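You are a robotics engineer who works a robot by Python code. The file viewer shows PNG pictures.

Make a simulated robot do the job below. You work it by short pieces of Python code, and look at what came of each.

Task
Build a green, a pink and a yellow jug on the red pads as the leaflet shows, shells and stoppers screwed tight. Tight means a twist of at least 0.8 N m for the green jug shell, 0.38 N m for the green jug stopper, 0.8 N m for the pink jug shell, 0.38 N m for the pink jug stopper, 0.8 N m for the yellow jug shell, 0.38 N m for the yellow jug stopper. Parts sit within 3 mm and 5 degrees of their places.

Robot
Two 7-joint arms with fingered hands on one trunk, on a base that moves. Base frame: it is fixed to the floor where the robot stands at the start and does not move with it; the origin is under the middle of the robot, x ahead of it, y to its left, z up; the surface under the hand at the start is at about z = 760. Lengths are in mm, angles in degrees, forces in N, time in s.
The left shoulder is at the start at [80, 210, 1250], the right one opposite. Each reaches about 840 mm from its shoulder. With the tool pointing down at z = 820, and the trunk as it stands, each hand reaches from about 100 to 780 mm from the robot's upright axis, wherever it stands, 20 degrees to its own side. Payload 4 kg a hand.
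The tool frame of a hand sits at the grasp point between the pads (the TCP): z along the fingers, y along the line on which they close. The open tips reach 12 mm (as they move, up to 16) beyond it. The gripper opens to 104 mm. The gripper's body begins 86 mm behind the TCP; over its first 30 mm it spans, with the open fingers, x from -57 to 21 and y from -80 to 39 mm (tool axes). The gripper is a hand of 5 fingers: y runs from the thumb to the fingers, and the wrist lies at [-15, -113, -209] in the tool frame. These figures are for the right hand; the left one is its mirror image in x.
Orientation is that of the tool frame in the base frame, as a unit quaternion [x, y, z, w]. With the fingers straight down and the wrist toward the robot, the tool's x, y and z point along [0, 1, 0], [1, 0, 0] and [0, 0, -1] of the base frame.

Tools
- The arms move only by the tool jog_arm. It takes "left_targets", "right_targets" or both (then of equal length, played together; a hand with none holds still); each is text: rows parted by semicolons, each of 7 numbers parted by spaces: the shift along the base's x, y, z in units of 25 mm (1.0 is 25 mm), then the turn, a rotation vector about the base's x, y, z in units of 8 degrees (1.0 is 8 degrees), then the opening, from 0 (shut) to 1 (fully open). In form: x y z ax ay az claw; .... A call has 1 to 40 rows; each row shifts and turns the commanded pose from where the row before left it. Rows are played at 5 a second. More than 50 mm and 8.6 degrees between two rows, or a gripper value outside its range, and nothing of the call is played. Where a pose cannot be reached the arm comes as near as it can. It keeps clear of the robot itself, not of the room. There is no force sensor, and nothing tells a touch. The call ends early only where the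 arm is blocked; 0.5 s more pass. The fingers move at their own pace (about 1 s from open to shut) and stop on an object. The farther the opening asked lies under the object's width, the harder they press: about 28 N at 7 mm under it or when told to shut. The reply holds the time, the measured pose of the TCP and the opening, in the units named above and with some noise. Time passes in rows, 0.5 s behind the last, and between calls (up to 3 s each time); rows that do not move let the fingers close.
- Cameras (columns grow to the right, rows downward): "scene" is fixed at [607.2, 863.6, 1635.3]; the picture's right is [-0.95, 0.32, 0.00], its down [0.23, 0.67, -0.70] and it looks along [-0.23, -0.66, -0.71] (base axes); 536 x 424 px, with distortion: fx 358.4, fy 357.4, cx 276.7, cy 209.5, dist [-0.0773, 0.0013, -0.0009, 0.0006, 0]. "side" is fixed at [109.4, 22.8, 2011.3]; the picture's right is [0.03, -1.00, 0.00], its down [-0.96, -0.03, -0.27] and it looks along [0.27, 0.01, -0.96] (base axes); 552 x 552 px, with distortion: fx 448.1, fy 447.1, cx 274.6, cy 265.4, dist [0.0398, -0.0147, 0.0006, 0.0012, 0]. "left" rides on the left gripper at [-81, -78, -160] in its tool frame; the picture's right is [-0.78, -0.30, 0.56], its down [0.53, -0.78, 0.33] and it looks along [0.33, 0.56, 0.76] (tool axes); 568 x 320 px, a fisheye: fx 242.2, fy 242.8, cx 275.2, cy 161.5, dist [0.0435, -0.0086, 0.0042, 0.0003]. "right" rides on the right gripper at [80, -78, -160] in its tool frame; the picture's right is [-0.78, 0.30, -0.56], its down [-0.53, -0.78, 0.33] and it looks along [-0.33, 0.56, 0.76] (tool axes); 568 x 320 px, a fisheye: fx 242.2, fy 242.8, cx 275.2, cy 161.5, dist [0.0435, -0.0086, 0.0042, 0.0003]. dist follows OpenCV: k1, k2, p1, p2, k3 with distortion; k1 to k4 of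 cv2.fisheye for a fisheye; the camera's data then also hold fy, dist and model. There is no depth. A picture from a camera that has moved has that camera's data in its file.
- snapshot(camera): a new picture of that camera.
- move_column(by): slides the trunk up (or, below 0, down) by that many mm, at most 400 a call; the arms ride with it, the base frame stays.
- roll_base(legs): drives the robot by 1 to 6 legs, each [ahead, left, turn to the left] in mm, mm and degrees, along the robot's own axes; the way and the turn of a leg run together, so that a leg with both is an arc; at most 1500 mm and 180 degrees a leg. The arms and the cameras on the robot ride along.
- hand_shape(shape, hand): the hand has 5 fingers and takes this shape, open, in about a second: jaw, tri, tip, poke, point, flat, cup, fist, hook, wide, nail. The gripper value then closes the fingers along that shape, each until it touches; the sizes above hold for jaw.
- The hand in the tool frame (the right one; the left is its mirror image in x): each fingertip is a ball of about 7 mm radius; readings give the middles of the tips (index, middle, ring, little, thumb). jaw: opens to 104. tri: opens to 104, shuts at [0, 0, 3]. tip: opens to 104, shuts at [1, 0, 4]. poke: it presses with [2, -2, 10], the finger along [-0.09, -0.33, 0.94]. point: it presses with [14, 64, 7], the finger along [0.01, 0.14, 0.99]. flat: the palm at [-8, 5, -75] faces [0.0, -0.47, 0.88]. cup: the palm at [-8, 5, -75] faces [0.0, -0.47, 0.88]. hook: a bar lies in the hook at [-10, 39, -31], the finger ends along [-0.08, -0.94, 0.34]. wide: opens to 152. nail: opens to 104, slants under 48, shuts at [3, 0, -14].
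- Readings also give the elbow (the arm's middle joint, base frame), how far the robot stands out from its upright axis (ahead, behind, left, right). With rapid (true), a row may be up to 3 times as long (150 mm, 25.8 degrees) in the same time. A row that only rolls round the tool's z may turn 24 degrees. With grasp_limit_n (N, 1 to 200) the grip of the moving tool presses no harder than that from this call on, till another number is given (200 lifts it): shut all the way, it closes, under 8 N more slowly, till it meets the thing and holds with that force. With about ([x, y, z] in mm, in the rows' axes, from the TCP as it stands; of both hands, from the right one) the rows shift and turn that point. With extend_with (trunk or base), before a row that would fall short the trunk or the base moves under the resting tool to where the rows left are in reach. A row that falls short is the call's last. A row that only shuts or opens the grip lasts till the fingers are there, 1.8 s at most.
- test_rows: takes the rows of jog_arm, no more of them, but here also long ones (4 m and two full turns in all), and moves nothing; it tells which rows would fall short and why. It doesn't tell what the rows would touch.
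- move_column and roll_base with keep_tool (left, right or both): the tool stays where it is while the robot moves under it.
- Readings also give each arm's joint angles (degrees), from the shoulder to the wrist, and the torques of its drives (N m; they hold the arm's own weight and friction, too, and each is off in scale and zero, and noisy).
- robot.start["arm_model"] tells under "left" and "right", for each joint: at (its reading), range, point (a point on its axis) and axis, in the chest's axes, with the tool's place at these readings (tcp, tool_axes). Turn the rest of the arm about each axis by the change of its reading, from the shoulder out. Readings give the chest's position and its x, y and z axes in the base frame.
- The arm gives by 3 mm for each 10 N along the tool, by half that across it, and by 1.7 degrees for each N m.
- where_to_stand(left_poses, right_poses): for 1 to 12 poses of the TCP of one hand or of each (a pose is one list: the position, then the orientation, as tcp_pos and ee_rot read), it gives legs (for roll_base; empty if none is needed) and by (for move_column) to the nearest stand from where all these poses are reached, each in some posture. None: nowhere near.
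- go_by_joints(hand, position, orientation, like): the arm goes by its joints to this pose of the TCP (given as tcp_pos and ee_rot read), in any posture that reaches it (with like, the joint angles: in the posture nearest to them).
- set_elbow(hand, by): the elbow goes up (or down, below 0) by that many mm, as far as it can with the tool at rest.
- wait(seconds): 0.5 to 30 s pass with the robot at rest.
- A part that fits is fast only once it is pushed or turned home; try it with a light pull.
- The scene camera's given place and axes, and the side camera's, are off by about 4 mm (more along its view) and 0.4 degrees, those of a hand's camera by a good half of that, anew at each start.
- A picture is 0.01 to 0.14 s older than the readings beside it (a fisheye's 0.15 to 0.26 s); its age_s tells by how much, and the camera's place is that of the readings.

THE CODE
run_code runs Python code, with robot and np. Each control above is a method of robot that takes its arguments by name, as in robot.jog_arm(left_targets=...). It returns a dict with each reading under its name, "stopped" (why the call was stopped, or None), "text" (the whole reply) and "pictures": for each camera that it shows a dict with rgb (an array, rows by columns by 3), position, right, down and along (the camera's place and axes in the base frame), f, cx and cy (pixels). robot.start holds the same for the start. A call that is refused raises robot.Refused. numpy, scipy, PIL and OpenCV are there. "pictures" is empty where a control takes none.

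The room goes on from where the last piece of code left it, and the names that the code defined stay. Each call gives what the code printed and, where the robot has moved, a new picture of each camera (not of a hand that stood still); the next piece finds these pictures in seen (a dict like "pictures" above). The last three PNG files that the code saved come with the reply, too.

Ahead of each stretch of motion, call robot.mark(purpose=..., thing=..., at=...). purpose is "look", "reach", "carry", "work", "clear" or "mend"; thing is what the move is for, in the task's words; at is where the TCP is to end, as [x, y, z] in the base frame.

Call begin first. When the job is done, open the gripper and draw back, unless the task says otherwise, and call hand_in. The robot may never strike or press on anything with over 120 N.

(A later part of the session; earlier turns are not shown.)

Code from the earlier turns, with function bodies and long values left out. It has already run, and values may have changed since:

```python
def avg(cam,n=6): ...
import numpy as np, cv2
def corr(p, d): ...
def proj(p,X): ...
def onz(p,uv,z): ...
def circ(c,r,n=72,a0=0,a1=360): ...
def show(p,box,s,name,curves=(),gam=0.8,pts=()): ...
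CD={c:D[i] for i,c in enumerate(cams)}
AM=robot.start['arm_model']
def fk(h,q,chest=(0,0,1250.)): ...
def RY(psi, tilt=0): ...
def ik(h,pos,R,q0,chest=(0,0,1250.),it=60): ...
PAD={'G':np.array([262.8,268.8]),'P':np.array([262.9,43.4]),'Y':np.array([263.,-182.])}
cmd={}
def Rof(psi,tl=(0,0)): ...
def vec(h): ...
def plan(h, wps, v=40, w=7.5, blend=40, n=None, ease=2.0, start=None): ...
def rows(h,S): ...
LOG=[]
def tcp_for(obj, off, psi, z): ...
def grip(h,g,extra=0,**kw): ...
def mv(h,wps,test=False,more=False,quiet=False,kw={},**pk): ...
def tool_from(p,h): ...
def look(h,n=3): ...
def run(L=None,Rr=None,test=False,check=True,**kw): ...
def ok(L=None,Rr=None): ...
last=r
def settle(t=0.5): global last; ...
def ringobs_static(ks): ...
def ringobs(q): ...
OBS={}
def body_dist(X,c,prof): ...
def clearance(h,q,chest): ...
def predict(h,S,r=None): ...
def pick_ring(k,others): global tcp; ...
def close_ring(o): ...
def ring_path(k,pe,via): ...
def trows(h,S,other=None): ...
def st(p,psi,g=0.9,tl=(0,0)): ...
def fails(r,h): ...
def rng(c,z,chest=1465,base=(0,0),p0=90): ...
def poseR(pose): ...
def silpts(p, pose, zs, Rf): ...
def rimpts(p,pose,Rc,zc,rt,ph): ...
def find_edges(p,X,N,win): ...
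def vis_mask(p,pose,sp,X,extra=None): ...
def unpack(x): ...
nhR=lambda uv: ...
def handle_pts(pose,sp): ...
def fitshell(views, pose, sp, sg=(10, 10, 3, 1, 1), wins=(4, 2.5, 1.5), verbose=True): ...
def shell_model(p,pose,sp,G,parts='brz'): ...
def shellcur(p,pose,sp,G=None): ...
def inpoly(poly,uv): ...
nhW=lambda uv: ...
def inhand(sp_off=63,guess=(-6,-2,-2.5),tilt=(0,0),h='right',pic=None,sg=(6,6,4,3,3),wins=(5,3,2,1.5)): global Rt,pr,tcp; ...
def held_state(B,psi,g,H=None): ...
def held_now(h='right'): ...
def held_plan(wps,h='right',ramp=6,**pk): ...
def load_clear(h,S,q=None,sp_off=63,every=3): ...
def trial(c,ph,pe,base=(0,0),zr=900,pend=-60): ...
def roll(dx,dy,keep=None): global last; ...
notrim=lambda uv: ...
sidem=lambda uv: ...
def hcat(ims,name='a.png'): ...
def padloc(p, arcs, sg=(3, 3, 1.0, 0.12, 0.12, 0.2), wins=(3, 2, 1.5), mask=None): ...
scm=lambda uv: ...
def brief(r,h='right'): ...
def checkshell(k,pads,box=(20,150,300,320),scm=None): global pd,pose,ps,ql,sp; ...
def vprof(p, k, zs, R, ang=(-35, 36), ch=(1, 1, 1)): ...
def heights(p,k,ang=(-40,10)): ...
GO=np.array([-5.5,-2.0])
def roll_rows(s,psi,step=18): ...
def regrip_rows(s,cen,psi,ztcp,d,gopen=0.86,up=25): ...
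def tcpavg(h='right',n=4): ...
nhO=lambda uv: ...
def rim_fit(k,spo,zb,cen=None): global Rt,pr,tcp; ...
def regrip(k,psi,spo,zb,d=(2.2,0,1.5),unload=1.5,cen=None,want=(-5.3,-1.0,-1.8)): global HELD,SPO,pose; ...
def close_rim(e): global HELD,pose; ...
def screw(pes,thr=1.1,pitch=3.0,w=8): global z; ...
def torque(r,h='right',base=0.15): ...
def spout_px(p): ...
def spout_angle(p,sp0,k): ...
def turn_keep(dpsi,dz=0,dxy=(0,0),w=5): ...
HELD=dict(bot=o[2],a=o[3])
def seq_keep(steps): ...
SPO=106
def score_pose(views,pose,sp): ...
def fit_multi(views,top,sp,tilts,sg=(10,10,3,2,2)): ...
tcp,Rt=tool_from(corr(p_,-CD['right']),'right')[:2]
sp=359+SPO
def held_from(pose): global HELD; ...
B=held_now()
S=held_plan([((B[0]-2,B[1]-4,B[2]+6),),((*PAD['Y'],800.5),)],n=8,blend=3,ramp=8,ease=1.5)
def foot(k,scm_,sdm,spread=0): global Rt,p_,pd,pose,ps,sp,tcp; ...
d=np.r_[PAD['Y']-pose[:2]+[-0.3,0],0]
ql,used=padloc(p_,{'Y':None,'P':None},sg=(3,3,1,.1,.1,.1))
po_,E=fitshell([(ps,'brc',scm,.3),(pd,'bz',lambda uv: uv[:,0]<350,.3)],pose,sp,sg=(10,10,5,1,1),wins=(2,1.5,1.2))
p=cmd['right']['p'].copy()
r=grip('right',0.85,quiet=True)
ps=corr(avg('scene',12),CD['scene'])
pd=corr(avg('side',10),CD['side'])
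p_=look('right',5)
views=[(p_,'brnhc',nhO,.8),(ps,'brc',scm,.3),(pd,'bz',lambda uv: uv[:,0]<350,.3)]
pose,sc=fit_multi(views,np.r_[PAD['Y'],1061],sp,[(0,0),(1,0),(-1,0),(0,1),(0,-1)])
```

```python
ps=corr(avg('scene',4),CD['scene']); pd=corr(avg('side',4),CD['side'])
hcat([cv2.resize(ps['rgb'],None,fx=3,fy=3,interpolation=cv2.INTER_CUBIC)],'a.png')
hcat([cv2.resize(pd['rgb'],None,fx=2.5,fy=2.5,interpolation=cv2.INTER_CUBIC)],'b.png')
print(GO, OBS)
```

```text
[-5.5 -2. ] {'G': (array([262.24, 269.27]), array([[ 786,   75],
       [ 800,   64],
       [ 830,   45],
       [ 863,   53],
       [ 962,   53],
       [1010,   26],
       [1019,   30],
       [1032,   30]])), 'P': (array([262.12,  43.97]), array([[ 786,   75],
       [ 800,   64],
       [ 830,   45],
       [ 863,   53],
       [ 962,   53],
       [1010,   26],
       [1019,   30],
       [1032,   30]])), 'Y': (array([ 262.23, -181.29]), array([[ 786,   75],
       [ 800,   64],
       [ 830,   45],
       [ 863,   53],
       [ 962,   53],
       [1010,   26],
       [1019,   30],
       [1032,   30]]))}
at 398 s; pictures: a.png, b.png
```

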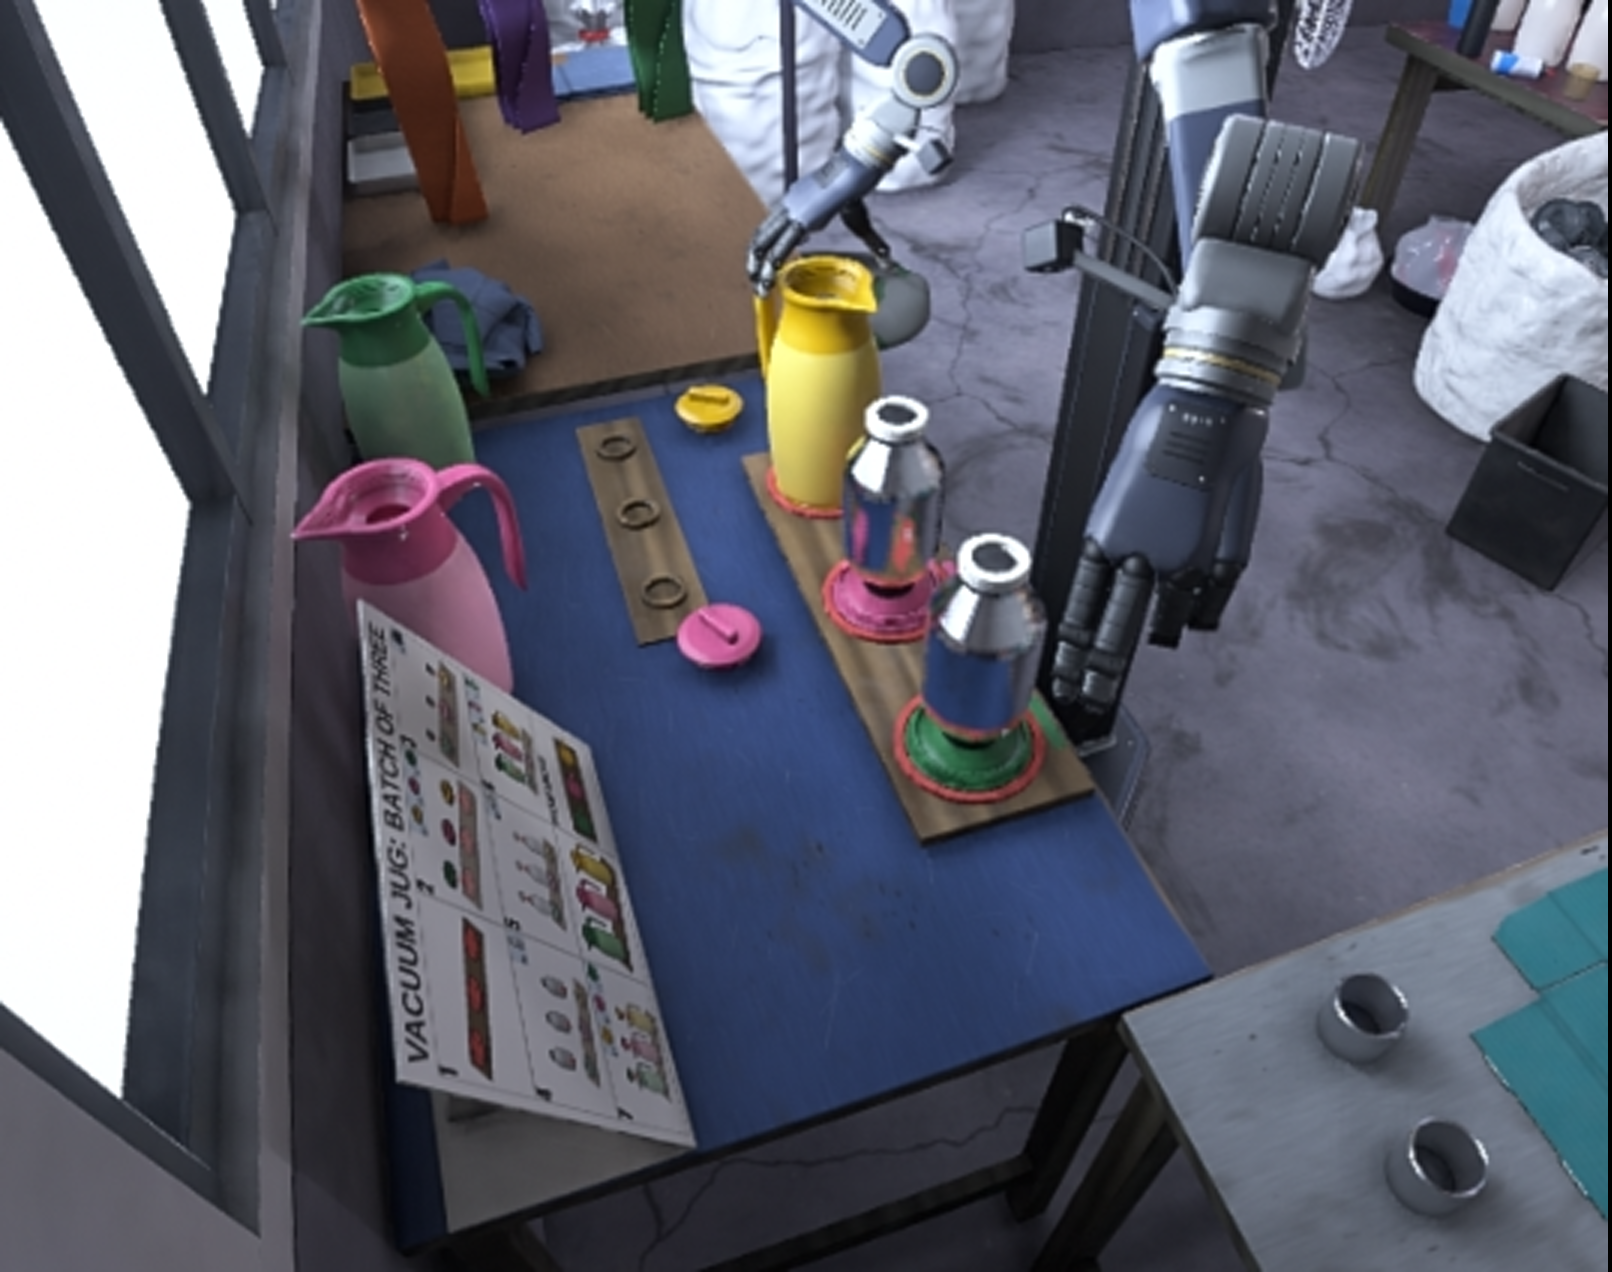

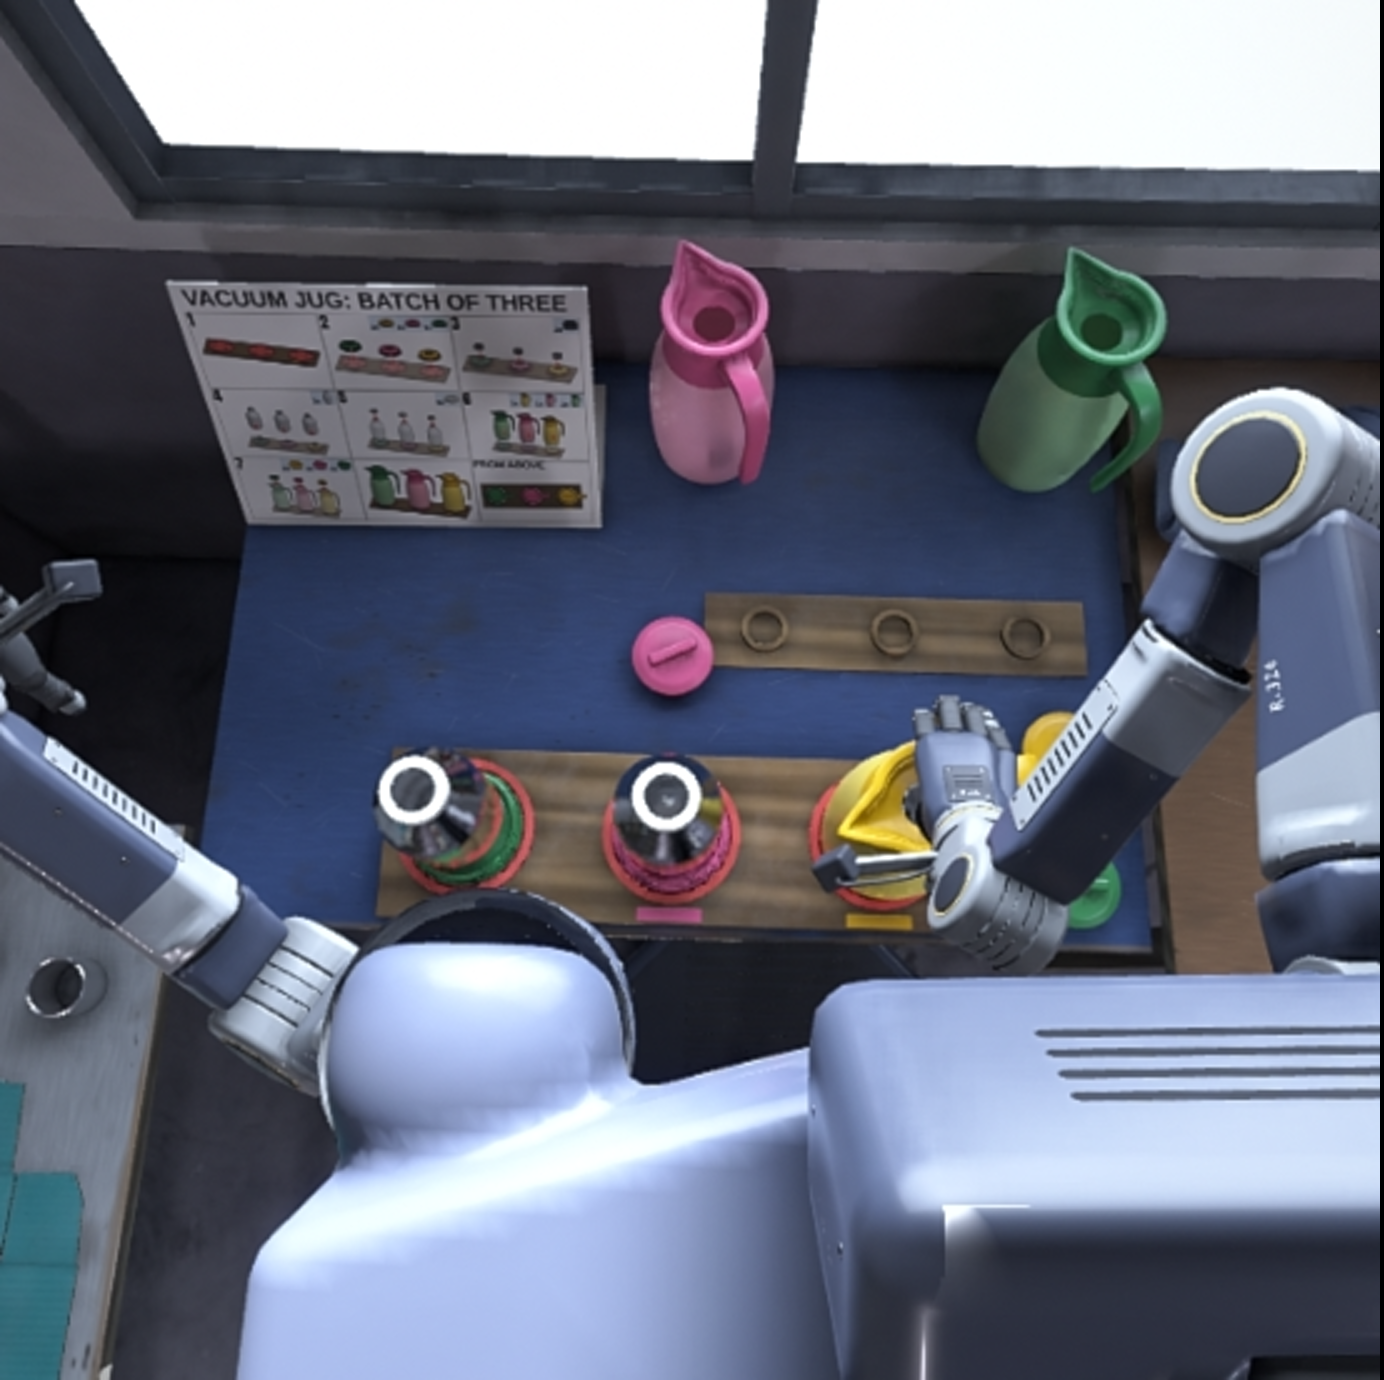

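```python
ps=corr(avg('scene',12),CD['scene'])
g=[]
for x in range(-300,401,100): g.append(np.c_[np.full(60,x),np.linspace(-400,800,60),np.zeros(60)])
g2=[np.c_[np.linspace(-300,400,50),np.full(50,y),np.zeros(50)] for y in range(-400,801,200)]
hcat([show(ps,(270,150,470,424),4,None,[],0.45),show(ps,(270,150,470,424),4,None,[np.concatenate(g),np.concatenate(g2),np.array([[0,0,0],[0,2,0],[2,0,0],[5.8,-102.7,0]])],0.45)])
for uv in [(1210/3,976/3),(1122/3,1015/3),(400/3,1255/3)]: print(onz(ps,np.array(uv),761))
```

```text
[158.54 566.12 761.  ]
[249.03 571.55 761.  ]
[847.85 570.28 761.  ]
at 398 s; pictures: a.png
```

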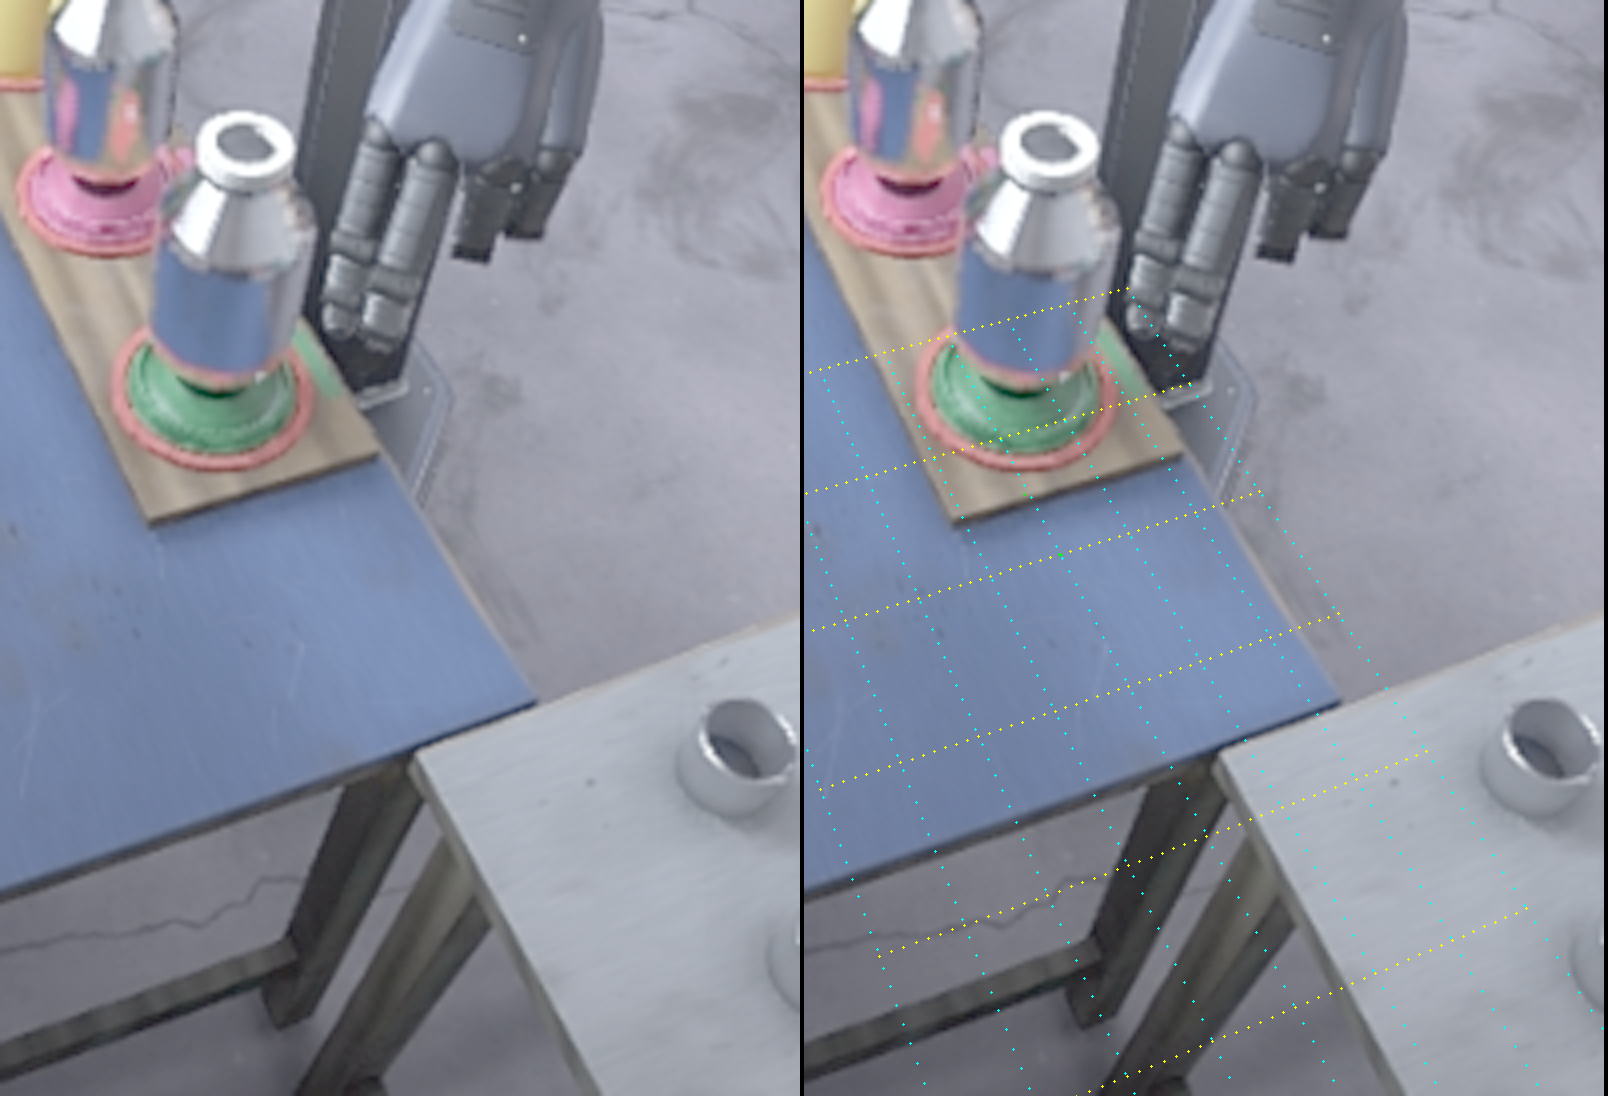

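```python
for uv in [(278,1028),(305,1018),(262,990)]: print(onz(ps,np.array(uv)/4+[270,150],0))
print(robot.start.get('stands out'))
print(AM['right']['range'])
s0=vec('right')
# at present stand: test lift and way out (target relative to base as the pink shell will be after the roll of (+15,+280))
for psiT in (322,-38):
  for dx,dy in ((15,280),(15,250),(15,300)):
    T=tcp_for((752.1-dx,14.3-dy),GO,psiT,1269)
    S=plan('right',[((s0[0],s0[1],1100),None,None,(0,0)),((330,-200,1150),),(T,psiT,0.9)])
    if len(S)>40: S=S[np.linspace(0,len(S)-1,40).round().astype(int)]
    t=trows('right',S); print(psiT,dx,dy,len(S),fails(t,'right'))
```

```text
[222.59 542.91   0.  ]
[191.36 543.41   0.  ]
[222.33 501.95   0.  ]
[547.0, 270.0, 484.0, 300.0]
[[-107.0, 107.0], [-66.0, 124.0], [-147.0, 147.0], [2.0, 147.0], [-164.0, 164.0], [-115.0, 115.0], [-172.0, 172.0]]
322 15 280 16 ([], '')
322 15 250 16 ([], '')
322 15 300 17 ([], '')
-38 15 280 40 ([34, 35, 36, 37, 38, 39], '(row 35: joint 5, 7 at its end (1 is at the shoulder); short by 8.0 mm and 8.0 degrees; an')
-38 15 250 40 ([34, 35, 36, 37, 38, 39], '(row 35: joint 5, 7 at its end (1 is at the shoulder); short by 12.0 mm and 10.0 degrees; ')
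-38 15 300 40 ([34, 35, 36, 37, 38, 39], '(row 35: joint 5, 7 at its end (1 is at the shoulder); short by 7.0 mm and 7.0 degrees; an')
at 398 s; pictures: scene, side
```

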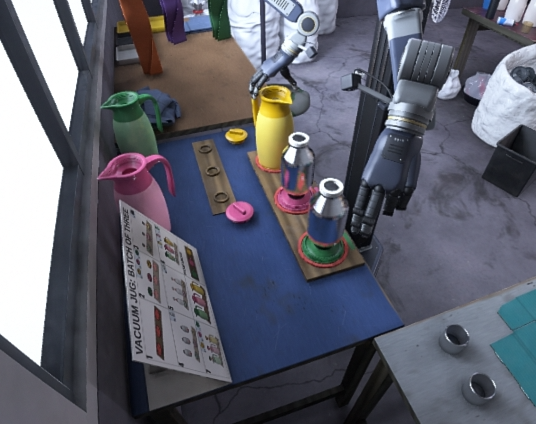

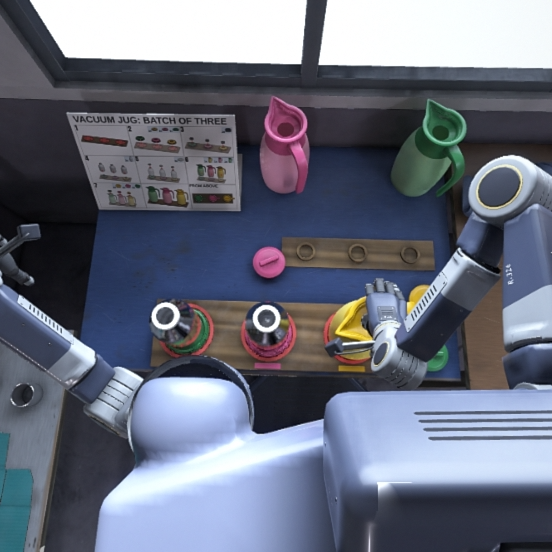

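```python
T=tcp_for((752.1-15,14.3-280),GO,322,1269)
S=[st((s0[0],s0[1],1100),359),st((330,-200,1150),352),st(T,322)]
t=trows('right',S); print(t['text'])
q=np.array(last['right_joint angles']); ch=np.array(last['chest position'])
P=plan('right',[((s0[0],s0[1],1100),None,None,(0,0)),((330,-200,1150),),(T,322,0.9)])
for s in P:
    q,e=ik('right',s[:3],Rof(s[3],s[5:7]),q,ch); print(s[:4].round(0),q.round(0),fk('right',q,ch)[2][3].round(0),'%.3f'%e)
# earlier logs for the yellow pick
for t_,v,r in LOG:
    if 'right_joint angles' in r and t_>255 and t_<330: print(t_,v['right'][:5].round(1),r['right_joint angles'],r['chest position'])
```

```text
every row is in reach
right fingertips at the last pose, as now bent (base frame): [[805.0, -302.0, 1273.0], [794.0, -316.0, 1271.0], [785.0, -330.0, 1277.0], [772.0, -339.0, 1296.0], [688.0, -219.0, 1274.0]]
[ 259. -176. 1070.  359.] [  -4.   82. -141.  126. -147.   89.  -28.] [ 380. -303. 1437.] 0.000
[ 266. -178. 1099.  359.] [  -2.   86. -141.  132. -149.   90.  -27.] [ 382. -317. 1458.] 0.000
[ 294. -188. 1125.  359.] [   5.   96. -139.  134. -148.   83.  -32.] [ 375. -352. 1506.] 0.000
[ 327. -198. 1145.  358.] [  12.  105. -136.  134. -144.   74.  -38.] [ 359. -384. 1551.] 0.000
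[ 363. -205. 1160.  356.] [  16.  111. -133.  130. -138.   66.  -44.] [ 341. -404. 1581.] 0.000
[ 401. -211. 1171.  353.] [  19.  115. -131.  125. -132.   61.  -49.] [ 328. -412. 1599.] 0.000
[ 439. -217. 1181.  349.] [  20.  117. -131.  118. -125.   57.  -55.] [ 320. -415. 1611.] 0.000
[ 477. -222. 1192.  346.] [  20.  119. -130.  111. -118.   54.  -62.] [ 317. -414. 1616.] 0.000
[ 515. -228. 1203.  342.] [  19.  119. -130.  103. -111.   53.  -68.] [ 318. -412. 1617.] 0.000
[ 553. -234. 1214.  339.] [  18.  118. -130.   95. -105.   53.  -75.] [ 322. -408. 1613.] 0.000
[ 591. -240. 1225.  336.] [  17.  116. -130.   85. -100.   55.  -81.] [ 329. -402. 1605.] 0.000
[ 628. -245. 1236.  332.] [  14.  114. -130.   75.  -95.   57.  -88.] [ 339. -394. 1593.] 0.000
[ 666. -251. 1247.  329.] [  11.  110. -129.   62.  -92.   60.  -94.] [ 350. -381. 1577.] 0.000
[ 704. -257. 1258.  325.] [   7.  106. -129.   48.  -89.   63. -101.] [ 362. -362. 1556.] 0.000
[ 733. -261. 1266.  323.] [   2.  102. -128.   34.  -87.   66. -108.] [ 371. -339. 1535.] 0.000
[ 742. -263. 1269.  322.] [   0.  100. -128.   28.  -86.   67. -111.] [ 374. -328. 1527.] 0.000
258.7 [ 268.5 -180.  1099.3  303.     0.6] [-15.1, 94.1, -132.7, 116.2, 78.6, -86.2, -169.0] [2.1, -100.0, 1463.0]
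261.1 [ 267.5 -180.1 1071.6  303.     0.6] [-16.0, 90.0, -135.6, 112.9, 75.2, -84.8, -168.3] [1.9, -99.5, 1463.2]
264.3 [ 260.6 -189.8 1070.1  213.     0.6] [7.2, 84.8, -123.5, 95.6, 110.8, -80.2, -131.1] [2.8, -98.8, 1458.7]
269.1 [ 255.  -176.2 1066.4   53.     0.6] [79.0, 55.2, -139.4, 129.4, 20.5, -47.9, 23.2] [2.1, -100.2, 1459.3]
270.4 [ 258.2 -175.1 1066.4   27.     0.6] [67.7, 52.4, -146.0, 130.9, -7.0, -66.8, 68.9] [2.8, -100.1, 1463.0]
271.7 [ 261.7 -175.5 1066.4    1.     0.6] [60.8, 39.9, -144.3, 128.7, -14.5, -92.6, 89.0] [4.0, -100.6, 1460.4]
272.8 [ 264.6 -177.4 1066.4  -25.     0.6] [62.0, 24.1, -140.0, 122.7, -21.7, -110.6, 98.0] [3.1, -99.1, 1460.7]
274.1 [ 264.6 -177.4 1075.1  -25.     0.6] [61.5, 23.2, -139.1, 123.1, -22.1, -111.8, 96.9] [2.7, -98.8, 1461.1]
283.2 [ 266.3 -179.7 1065.8  303.     0.8] [-15.6, 88.0, -134.9, 110.9, -104.2, 86.0, 9.3] [3.2, -99.2, 1461.8]
285.4 [ 260.6 -177.9 1067.3  303.     0.6] [-16.4, 88.0, -134.3, 111.5, -103.6, 86.9, 10.5] [2.9, -98.8, 1461.8]
286.9 [ 262.4 -176.  1064.8  307.     0.6] [-17.7, 88.2, -135.2, 111.8, -105.2, 87.0, 8.8] [1.1, -100.5, 1461.2]
288.3 [ 264.2 -179.2 1065.   277.     0.6] [-11.7, 86.0, -129.2, 103.0, -90.8, 88.3, 18.9] [1.8, -98.8, 1460.8]
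289.6 [ 263.9 -181.1 1065.   255.     0.6] [-6.1, 84.6, -126.1, 97.5, -81.9, 87.9, 27.0] [1.4, -98.9, 1460.9]
290.7 [ 263.  -182.7 1065.   233.     0.6] [0.4, 83.5, -124.0, 94.6, -75.0, 85.4, 37.2] [1.8, -99.1, 1460.9]
292.0 [ 261.5 -183.9 1065.   211.     0.6] [8.4, 81.5, -122.0, 93.2, -70.2, 81.6, 48.1] [3.5, -99.1, 1463.8]
293.2 [ 259.  -184.4 1064.7  181.     0.6] [20.1, 80.6, -121.7, 95.2, -65.3, 71.7, 63.7] [3.0, -99.6, 1463.9]
294.5 [ 256.6 -183.6 1064.5  151.     0.6] [32.3, 80.6, -124.1, 101.4, -64.5, 56.5, 81.6] [3.0, -99.4, 1463.9]
295.7 [ 254.9 -181.8 1064.2  121.     0.6] [41.9, 82.7, -129.8, 109.9, -69.4, 36.3, 104.6] [1.5, -99.3, 1463.3]
296.9 [ 254.4 -179.3 1064.    91.     0.6] [49.9, 82.0, -136.0, 120.0, -112.8, 20.4, 162.8] [1.4, -101.2, 1460.0]
298.0 [ 255.1 -176.9 1063.7   61.     0.6] [93.1, 46.0, -139.8, 127.3, -148.3, 52.2, 173.0] [-0.9, -99.6, 1461.6]
304.9 [ 266.2 -182.8 1066.5  280.     0.8] [-5.9, 80.0, -124.6, 104.5, -99.1, 95.6, 16.4] [2.9, -100.1, 1460.6]
307.4 [ 264.4 -180.6 1064.4  280.     0.6] [-6.0, 79.7, -124.4, 104.7, -99.6, 94.8, 16.7] [1.4, -98.4, 1460.3]
309.1 [ 268.9 -187.6 1063.1  255.     0.6] [2.2, 78.5, -120.5, 99.7, -90.8, 93.5, 25.5] [1.3, -98.8, 1460.4]
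310.3 [ 265.6 -190.5 1062.9  230.     0.6] [9.6, 75.8, -117.2, 96.5, -84.5, 91.6, 38.7] [0.8, -100.1, 1462.3]
311.6 [ 261.3 -191.8 1062.8  205.     0.6] [18.2, 74.1, -115.6, 95.9, -79.3, 86.4, 52.3] [0.7, -100.2, 1462.3]
313.0 [ 257.  -191.1 1062.6  180.     0.6] [28.3, 72.4, -114.9, 98.8, -77.5, 78.9, 67.6] [1.4, -100.5, 1458.7]
314.7 [ 252.7 -187.7 1062.4  155.     0.6] [38.9, 71.1, -116.8, 103.8, -78.5, 67.8, 84.3] [1.9, -100.2, 1459.3]
315.9 [ 250.4 -184.  1062.1  130.     0.6] [49.3, 69.4, -119.9, 109.7, -84.9, 56.4, 103.8] [1.5, -100.6, 1459.7]
317.1 [ 249.9 -179.6 1061.9  105.     0.6] [58.6, 68.6, -126.0, 117.1, -100.8, 43.0, 130.9] [1.5, -100.3, 1459.7]
318.2 [ 251.1 -175.7 1061.6   82.     0.6] [74.0, 56.3, -130.0, 122.8, -128.1, 47.4, 157.2] [0.6, -100.1, 1460.9]
319.5 [ 253.6 -172.7 1061.4   60.     0.6] [97.1, 42.2, -142.8, 127.5, -153.3, 56.0, 172.8] [0.8, -100.6, 1461.1]
326.8 [ 262.3 -176.4 1064.8  363.     0.8] [0.3, 80.2, -146.5, 127.8, -159.5, 88.9, -28.6] [2.9, -100.3, 1459.3]
328.9 [ 261.8 -176.7 1067.1  363.     0.6] [0.7, 81.0, -146.0, 128.7, -158.8, 88.3, -28.8] [2.2, -100.0, 1459.3]
at 398 s; pictures: scene, side
```

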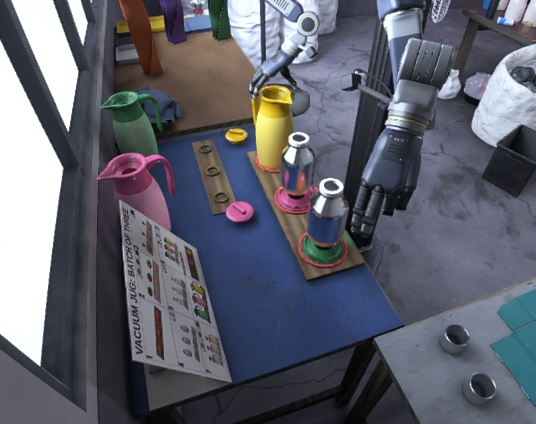

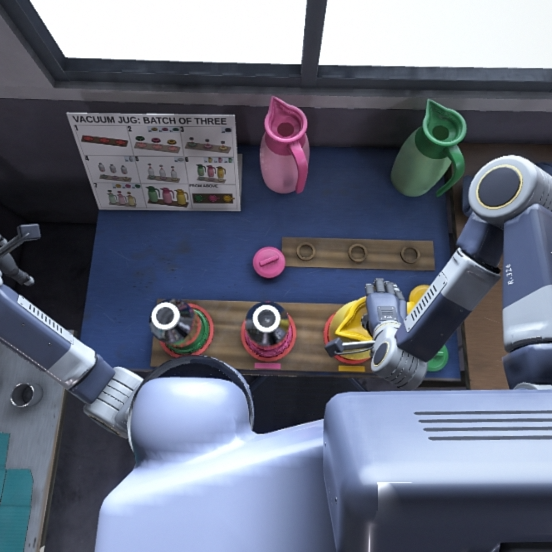

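```python
for t_,v,r in LOG:
    if 'right_joint angles' in r and t_>205 and t_<259: print(t_,v['right'][:5].round(1),r['right_joint angles'],r['right_elbow'],r['chest position'])
b=np.array(last['robot x, y, heading'][:2])
def rng(h,pre,cen,z,p0,step,n,off=GO):
    S=list(pre)+[st(tcp_for(cen,off,p0+step*(i+1),z),p0+step*(i+1)) for i in range(n)]
    t=robot.test_rows(**{h+'_targets':rows(h,np.array(S))}); f,why=fails(t,h)
    return (S[f[0]][3],f[0]-len(pre),why) if f else ('ok to',S[-1][3])
import io,contextlib
for rel in (20,44,80):
    cen=b+[262,rel]
    pre=[st((s0[0],s0[1],1100),359),st(tcp_for(cen,GO,330,1100),330),st(tcp_for(cen,GO,300,1070),300)]
    print(rel,'down',rng('right',pre,cen,1065,300,-15,36),'up',rng('right',pre,cen,1065,300,15,16))
```

```text
207.9 [ 540.  -300.  1130.    30.     0.9] [68.3, 80.8, -92.8, 88.0, 88.5, -50.6, -12.9] [170.0, -493.3, 1356.3] [3.4, -0.2, 1399.5]
212.1 [ 540.  -300.  1130.    30.     0.9] [68.4, 80.9, -92.8, 88.2, 88.5, -50.6, -12.8] [170.9, -491.3, 1351.4] [3.1, 0.7, 1400.1]
214.1 [ 540.  -300.  1130.    30.     0.9] [68.4, 80.9, -92.8, 88.2, 88.5, -50.6, -12.8] [170.9, -491.3, 1351.4] [3.3, 0.4, 1400.1]
215.6 [ 540.  -300.  1130.    30.     0.9] [68.4, 80.9, -92.8, 88.2, 88.5, -50.6, -12.8] [171.0, -494.4, 1356.2] [3.2, 0.4, 1400.1]
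219.8 [ 540.  -300.  1130.    30.     0.9] [68.3, 80.7, -93.0, 88.1, 88.3, -50.4, -12.7] [169.4, -492.9, 1355.6] [4.0, -2.0, 1401.7]
222.6 [ 540.  -300.  1130.    30.     0.9] [68.3, 80.9, -92.8, 88.2, 88.5, -50.6, -12.7] [168.1, -494.5, 1352.5] [3.7, -2.1, 1399.7]
223.7 [ 540.  -300.  1130.    30.     0.9] [68.3, 80.9, -92.8, 88.1, 88.5, -50.6, -12.7] [168.1, -494.5, 1352.5] [3.3, -1.8, 1399.8]
225.8 [ 540.  -300.  1130.    30.     0.9] [68.3, 80.9, -92.8, 88.2, 88.5, -50.6, -12.7] [168.1, -494.5, 1352.5] [3.7, -2.1, 1399.7]
234.2 [ 754.  -178.3 1208.   -38.     0.9] [3.5, 93.6, -97.2, 24.4, 65.4, -71.9, 64.0] [377.1, -247.4, 1419.9] [3.5, 0.8, 1401.6]
240.0 [ 754.6 -175.  1028.4  -38.     0.6] [2.5, 91.4, -97.3, 23.0, 64.4, -70.2, 64.8] [381.1, -244.1, 1255.9] [3.4, 1.4, 1242.1]
251.2 [ 259.4  -87.5 1327.   180.     0.6] [26.8, 94.3, -76.2, 105.9, 135.5, -106.5, -89.7] [338.2, -359.6, 1479.1] [2.9, 1.1, 1461.0]
258.7 [ 268.5 -180.  1099.3  303.     0.6] [-15.1, 94.1, -132.7, 116.2, 78.6, -86.2, -169.0] [372.8, -248.7, 1497.2] [2.1, -100.0, 1463.0]
20 down (np.float64(45.0), 16, '(row 20: joint 3, 5, 7 at its end (1 is at the shoulder); short by 2.0 mm and 16.0 degrees') up (np.float64(405.0), 6, '(row 10: joint 3, 5 at its end (1 is at the shoulder); short by 2.0 mm and 8.0 degrees; an')
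44 down (np.float64(60.0), 15, '(row 19: joint 5, 7 at its end (1 is at the shoulder); short by 1.0 mm and 4.0 degrees; an') up (np.float64(420.0), 7, '(row 11: joint 3, 5 at its end (1 is at the shoulder); short by 3.0 mm and 16.0 degrees; a')
80 down (np.float64(60.0), 15, '(row 19: joint 5, 7 at its end (1 is at the shoulder); short by 1.0 mm and 8.0 degrees; an') up (np.float64(495.0), 12, '(row 16: joint 3, 5 at its end (1 is at the shoulder); short by 3.0 mm and 16.0 degrees; a')
at 398 s; pictures: scene, side
```

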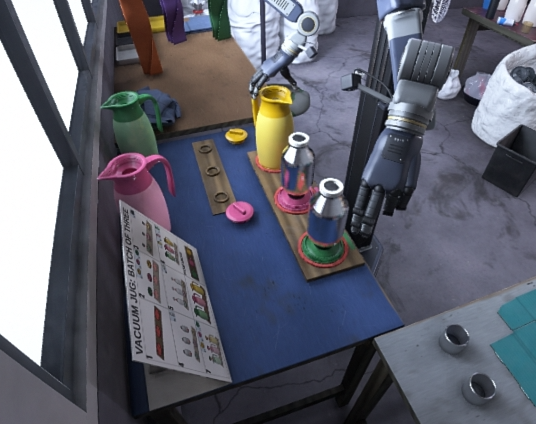

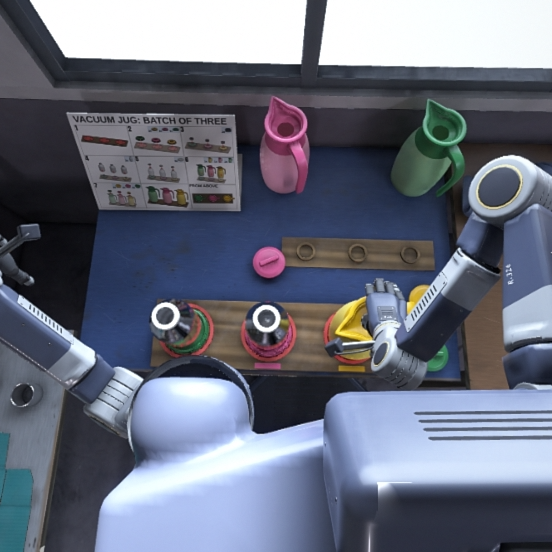

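```python
qy=np.array([2.5,91.4,-97.3,23.0,64.4,-70.2,64.8])
for bx in (5,20):
  for by in (60,100,130,160,190):
    T=tcp_for((752.1,14.3),GO,-38,1028.4); q,e=ik('right',T,RY(-38),qy,(bx,by,1242.)); print(bx,by,q.round(0),'%.4f'%e,fk('right',q,np.array((bx,by,1242.)))[2][3].round(0))
# joint path
q0,e=ik('right',np.array([s0[0],s0[1],1130]),RY(359),np.array(last['right_joint angles']),ch)
ch2=np.array([18,160,1461.]); q1,e=ik('right',tcp_for((752.1,14.3),GO,-38,1269),RY(-38),qy,ch2); print(q0,q1,e)
for u in np.linspace(0,1,11):
    P,R,pts,ax=fk('right',q0+(q1-q0)*u,ch2); tips=P+np.array([[0,90,0],[0,-90,0],[-45,85,-15],[80,-78,-160]])@R.T
    print('%.1f'%u,P.round(0),R[:,2].round(2),'min z',tips[:,2].min().round(0),'elbow',pts[3].round(0))
```

```text
5 60 [ -20.   89. -100.    2.   67.  -70.   66.] 0.0540 [ 370.  -65. 1243.]
5 100 [-17.  90. -98.   2.  66. -70.  63.] 0.0180 [ 375.  -43. 1243.]
5 130 [-12.  90. -97.   6.  65. -70.  62.] 0.0003 [ 379.  -37. 1244.]
5 160 [ -5.  90. -97.  15.  64. -70.  64.] 0.0004 [ 383.  -44. 1247.]
5 190 [  0.  91. -97.  20.  64. -70.  64.] 0.0000 [ 382.  -42. 1249.]
20 60 [-21.  90. -99.   2.  65. -72.  67.] 0.0169 [ 384.  -63. 1243.]
20 100 [-12.  90. -98.  13.  64. -73.  68.] 0.0001 [ 395.  -69. 1247.]
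20 130 [ -5.  91. -98.  21.  64. -73.  70.] 0.0000 [ 398.  -74. 1250.]
20 160 [  0.  91. -98.  26.  63. -73.  70.] 0.0001 [ 397.  -72. 1252.]
20 190 [  5.  92. -98.  30.  64. -72.  69.] 0.0001 [ 394.  -67. 1253.]
[  -1.47   89.74 -135.19  136.65 -144.4    93.62  -26.98] [ -0.53  93.22 -97.46  24.62  64.23 -74.1   67.79] 0.00011721165409262457
0.0 [ 274.   84. 1130.] [-0.  0. -1.] min z 1130.0 elbow [ 396.  -58. 1474.]
0.1 [ 252.  102. 1088.] [-0.26  0.11 -0.96] min z 1062.0 elbow [ 395.  -60. 1475.]
0.2 [ 237.  161. 1075.] [-0.37  0.41 -0.83] min z 1026.0 elbow [ 395.  -61. 1476.]
0.3 [ 260.  255. 1096.] [-0.23  0.74 -0.63] min z 1029.0 elbow [ 395.  -62. 1477.]
0.4 [ 339.  350. 1148.] [ 0.14  0.9  -0.41] min z 1078.0 elbow [ 395.  -63. 1478.]
0.5 [ 469.  401. 1220.] [ 0.59  0.77 -0.24] min z 1168.0 elbow [ 395.  -65. 1478.]
0.6 [ 617.  380. 1291.] [ 0.89  0.39 -0.21] min z 1264.0 elbow [ 395.  -66. 1479.]
0.7 [ 740.  291. 1335.] [ 0.93 -0.05 -0.37] min z 1304.0 elbow [ 395.  -67. 1479.]
0.8 [ 805.  170. 1338.] [ 0.7  -0.32 -0.64] min z 1297.0 elbow [ 395.  -67. 1480.]
0.9 [ 804.   67. 1307.] [ 0.34 -0.29 -0.89] min z 1274.0 elbow [ 395.  -68. 1481.]
1.0 [ 757.   17. 1269.] [ 0. -0. -1.] min z 1269.0 elbow [ 395.  -69. 1481.]
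at 398 s; pictures: none, as the robot has not moved
```

```python
P=plan('right',[((s0[0],s0[1],1110),None,None,(0,0)),((420,-210,1240),345,0.9)],blend=25)
q=np.array(last['right_joint angles'])
for s in P: q,e=ik('right',s[:3],Rof(s[3],s[5:7]),q,ch)
q0=q; ch2=np.array([20,145,1461.]); q1,e=ik('right',tcp_for((752.1,14.3),GO,-38,1269),RY(-38),qy,ch2); print(q0,q1,e)
for u in np.linspace(0,1,11):
    P_,R,pts,ax=fk('right',q0+(q1-q0)*u,ch2); tips=P_+np.array([[0,90,0],[0,-90,0],[-45,85,-15],[80,-78,-160]])@R.T
    print('%.1f'%u,P_.round(0),R[:,2].round(2),'min z',tips[:,2].min().round(0),'elbow',pts[3].round(0))
print(P.round(1)); print(ok(None,P))
```

```text
[  25.78  121.94 -114.11  122.34 -111.37   67.29  -61.35] [ -2.54  93.17 -97.57  23.58  64.1  -74.69  68.6 ] 0.0003265907097030445
0.0 [ 436.   35. 1240.] [ 0. -0. -1.] min z 1240.0 elbow [ 314. -192. 1627.]
0.1 [ 435.  126. 1239.] [-0.14  0.46 -0.88] min z 1205.0 elbow [ 328. -185. 1614.]
0.2 [ 458.  219. 1279.] [-0.07  0.84 -0.54] min z 1206.0 elbow [ 340. -176. 1600.]
0.3 [ 512.  287. 1350.] [ 0.18  0.98 -0.11] min z 1262.0 elbow [ 352. -166. 1586.]
0.4 [ 592.  311. 1429.] [0.54 0.81 0.22] min z 1345.0 elbow [ 362. -155. 1572.]
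0.5 [ 683.  285. 1488.] [0.85 0.42 0.31] min z 1426.0 elbow [ 372. -143. 1557.]
0.6 [ 764.  221. 1508.] [ 0.99 -0.02  0.13] min z 1417.0 elbow [ 380. -130. 1542.]
0.7 [ 818.  140. 1483.] [ 0.91 -0.35 -0.23] min z 1421.0 elbow [ 386. -117. 1527.]
0.8 [ 833.   69. 1421.] [ 0.65 -0.44 -0.62] min z 1375.0 elbow [ 391. -103. 1512.]
0.9 [ 809.   25. 1342.] [ 0.31 -0.29 -0.91] min z 1309.0 elbow [ 395.  -88. 1496.]
1.0 [ 757.   17. 1269.] [ 0. -0. -1.] min z 1269.0 elbow [ 397.  -73. 1481.]
[[ 259.4 -176.3 1069.5  359.     0.8   -4.     2.6]
 [ 260.6 -176.5 1096.8  358.9    0.9   -1.4    0.9]
 [ 279.9 -180.6 1126.6  357.2    0.9    0.     0. ]
 [ 307.9 -186.5 1149.3  354.8    0.9    0.     0. ]
 [ 335.9 -192.3 1171.9  352.3    0.9    0.     0. ]
 [ 364.  -198.2 1194.6  349.9    0.9    0.     0. ]
 [ 392.  -204.1 1217.3  347.4    0.9    0.     0. ]
 [ 413.  -208.5 1234.3  345.6    0.9    0.     0. ]
 [ 420.  -210.  1240.   345.     0.9    0.     0. ]]
True
at 398 s; pictures: scene, side
```

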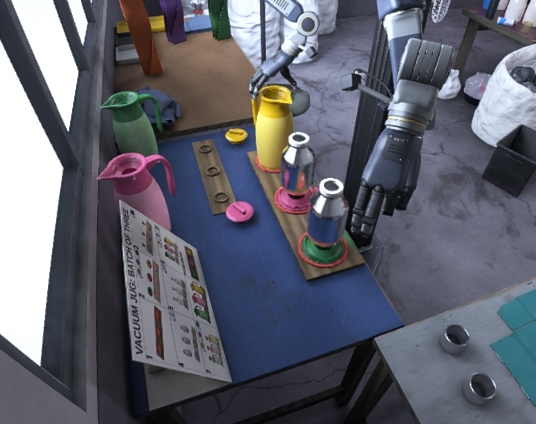

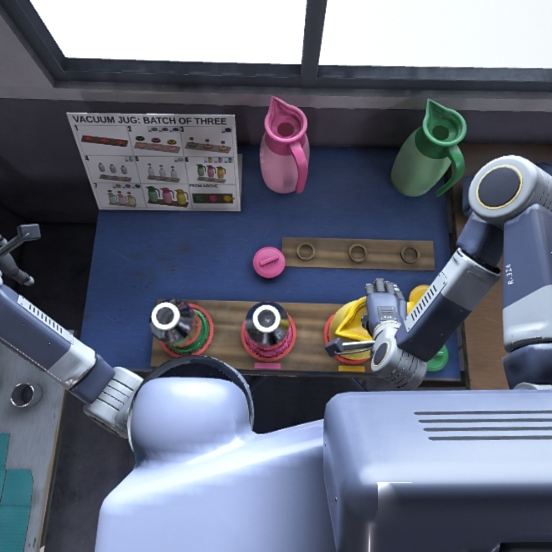

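```python
robot.mark(purpose='clear',thing='yellow jug shell',at=[430,-210,1210])
P=plan('right',[((s0[0],s0[1],1110),None,None,(0,0)),((430,-210,1210),345,0.9)],blend=25,v=32)
r=run(None,P,more=True); r=settle()
ps=corr(avg('scene',10),CD['scene']); pd=corr(avg('side',8),CD['side'])
print(heights(ps,'Y'))
pose,E=fitshell([(ps,'brc',None,.3),(pd,'brz',None,.3)],np.r_[PAD['Y'],787.3,0,0],105,sg=(10,10,3,2,2),wins=(3,2,1.5))
u=proj(ps,np.r_[PAD['Y'],900]); v=proj(pd,np.r_[PAD['Y'],950])
hcat([show(ps,(int(u[0])-35,int(u[1])-60,int(u[0])+35,int(u[1])+45),8,None,shellcur(ps,pose,105),0.8),show(pd,(int(v[0])-50,int(v[1])-50,int(v[0])+65,int(v[1])+50),8,None,shellcur(pd,pose,105)[:4]+[circ((*PAD['Y'],786),75)],0.8)])
```

```text
["right joints allow a turn about the tool's z of: [270.0, 0.0]"]
right t 400.0 pos [ 434.1 -211.7 1207.4] cmd [ 430. -210. 1210.] dpos [ 4.1 -1.7 -2.6] psi 345.0 drot [-0.18 -0.14  0.05] w 137.2 elb [320.5, -463.0, 1562.7]
   tips [[6.4, 73.9, -7.9], [-11.3, 75.1, -5.7], [-28.2, 75.9, -10.4], [-42.8, 70.1, -29.0], [0.6, -75.8, -8.0]] 
   q [28.7, 108.2, -112.4, 119.9, -122.2, 74.4, -64.3] tq [-0.12, 10.43, 3.6, -0.27, -0.88, 0.35, 0.04] chest [2.3, -100.2, 1460.9]
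(np.float64(787.97), np.float64(794.12))
shell [ 262.16 -180.64  786.24    0.6     0.01] sd [0.19 0.29 0.25 0.09 0.06] n [95, 112] med 0.59
at 400 s; pictures: scene, right, side, a.png
```

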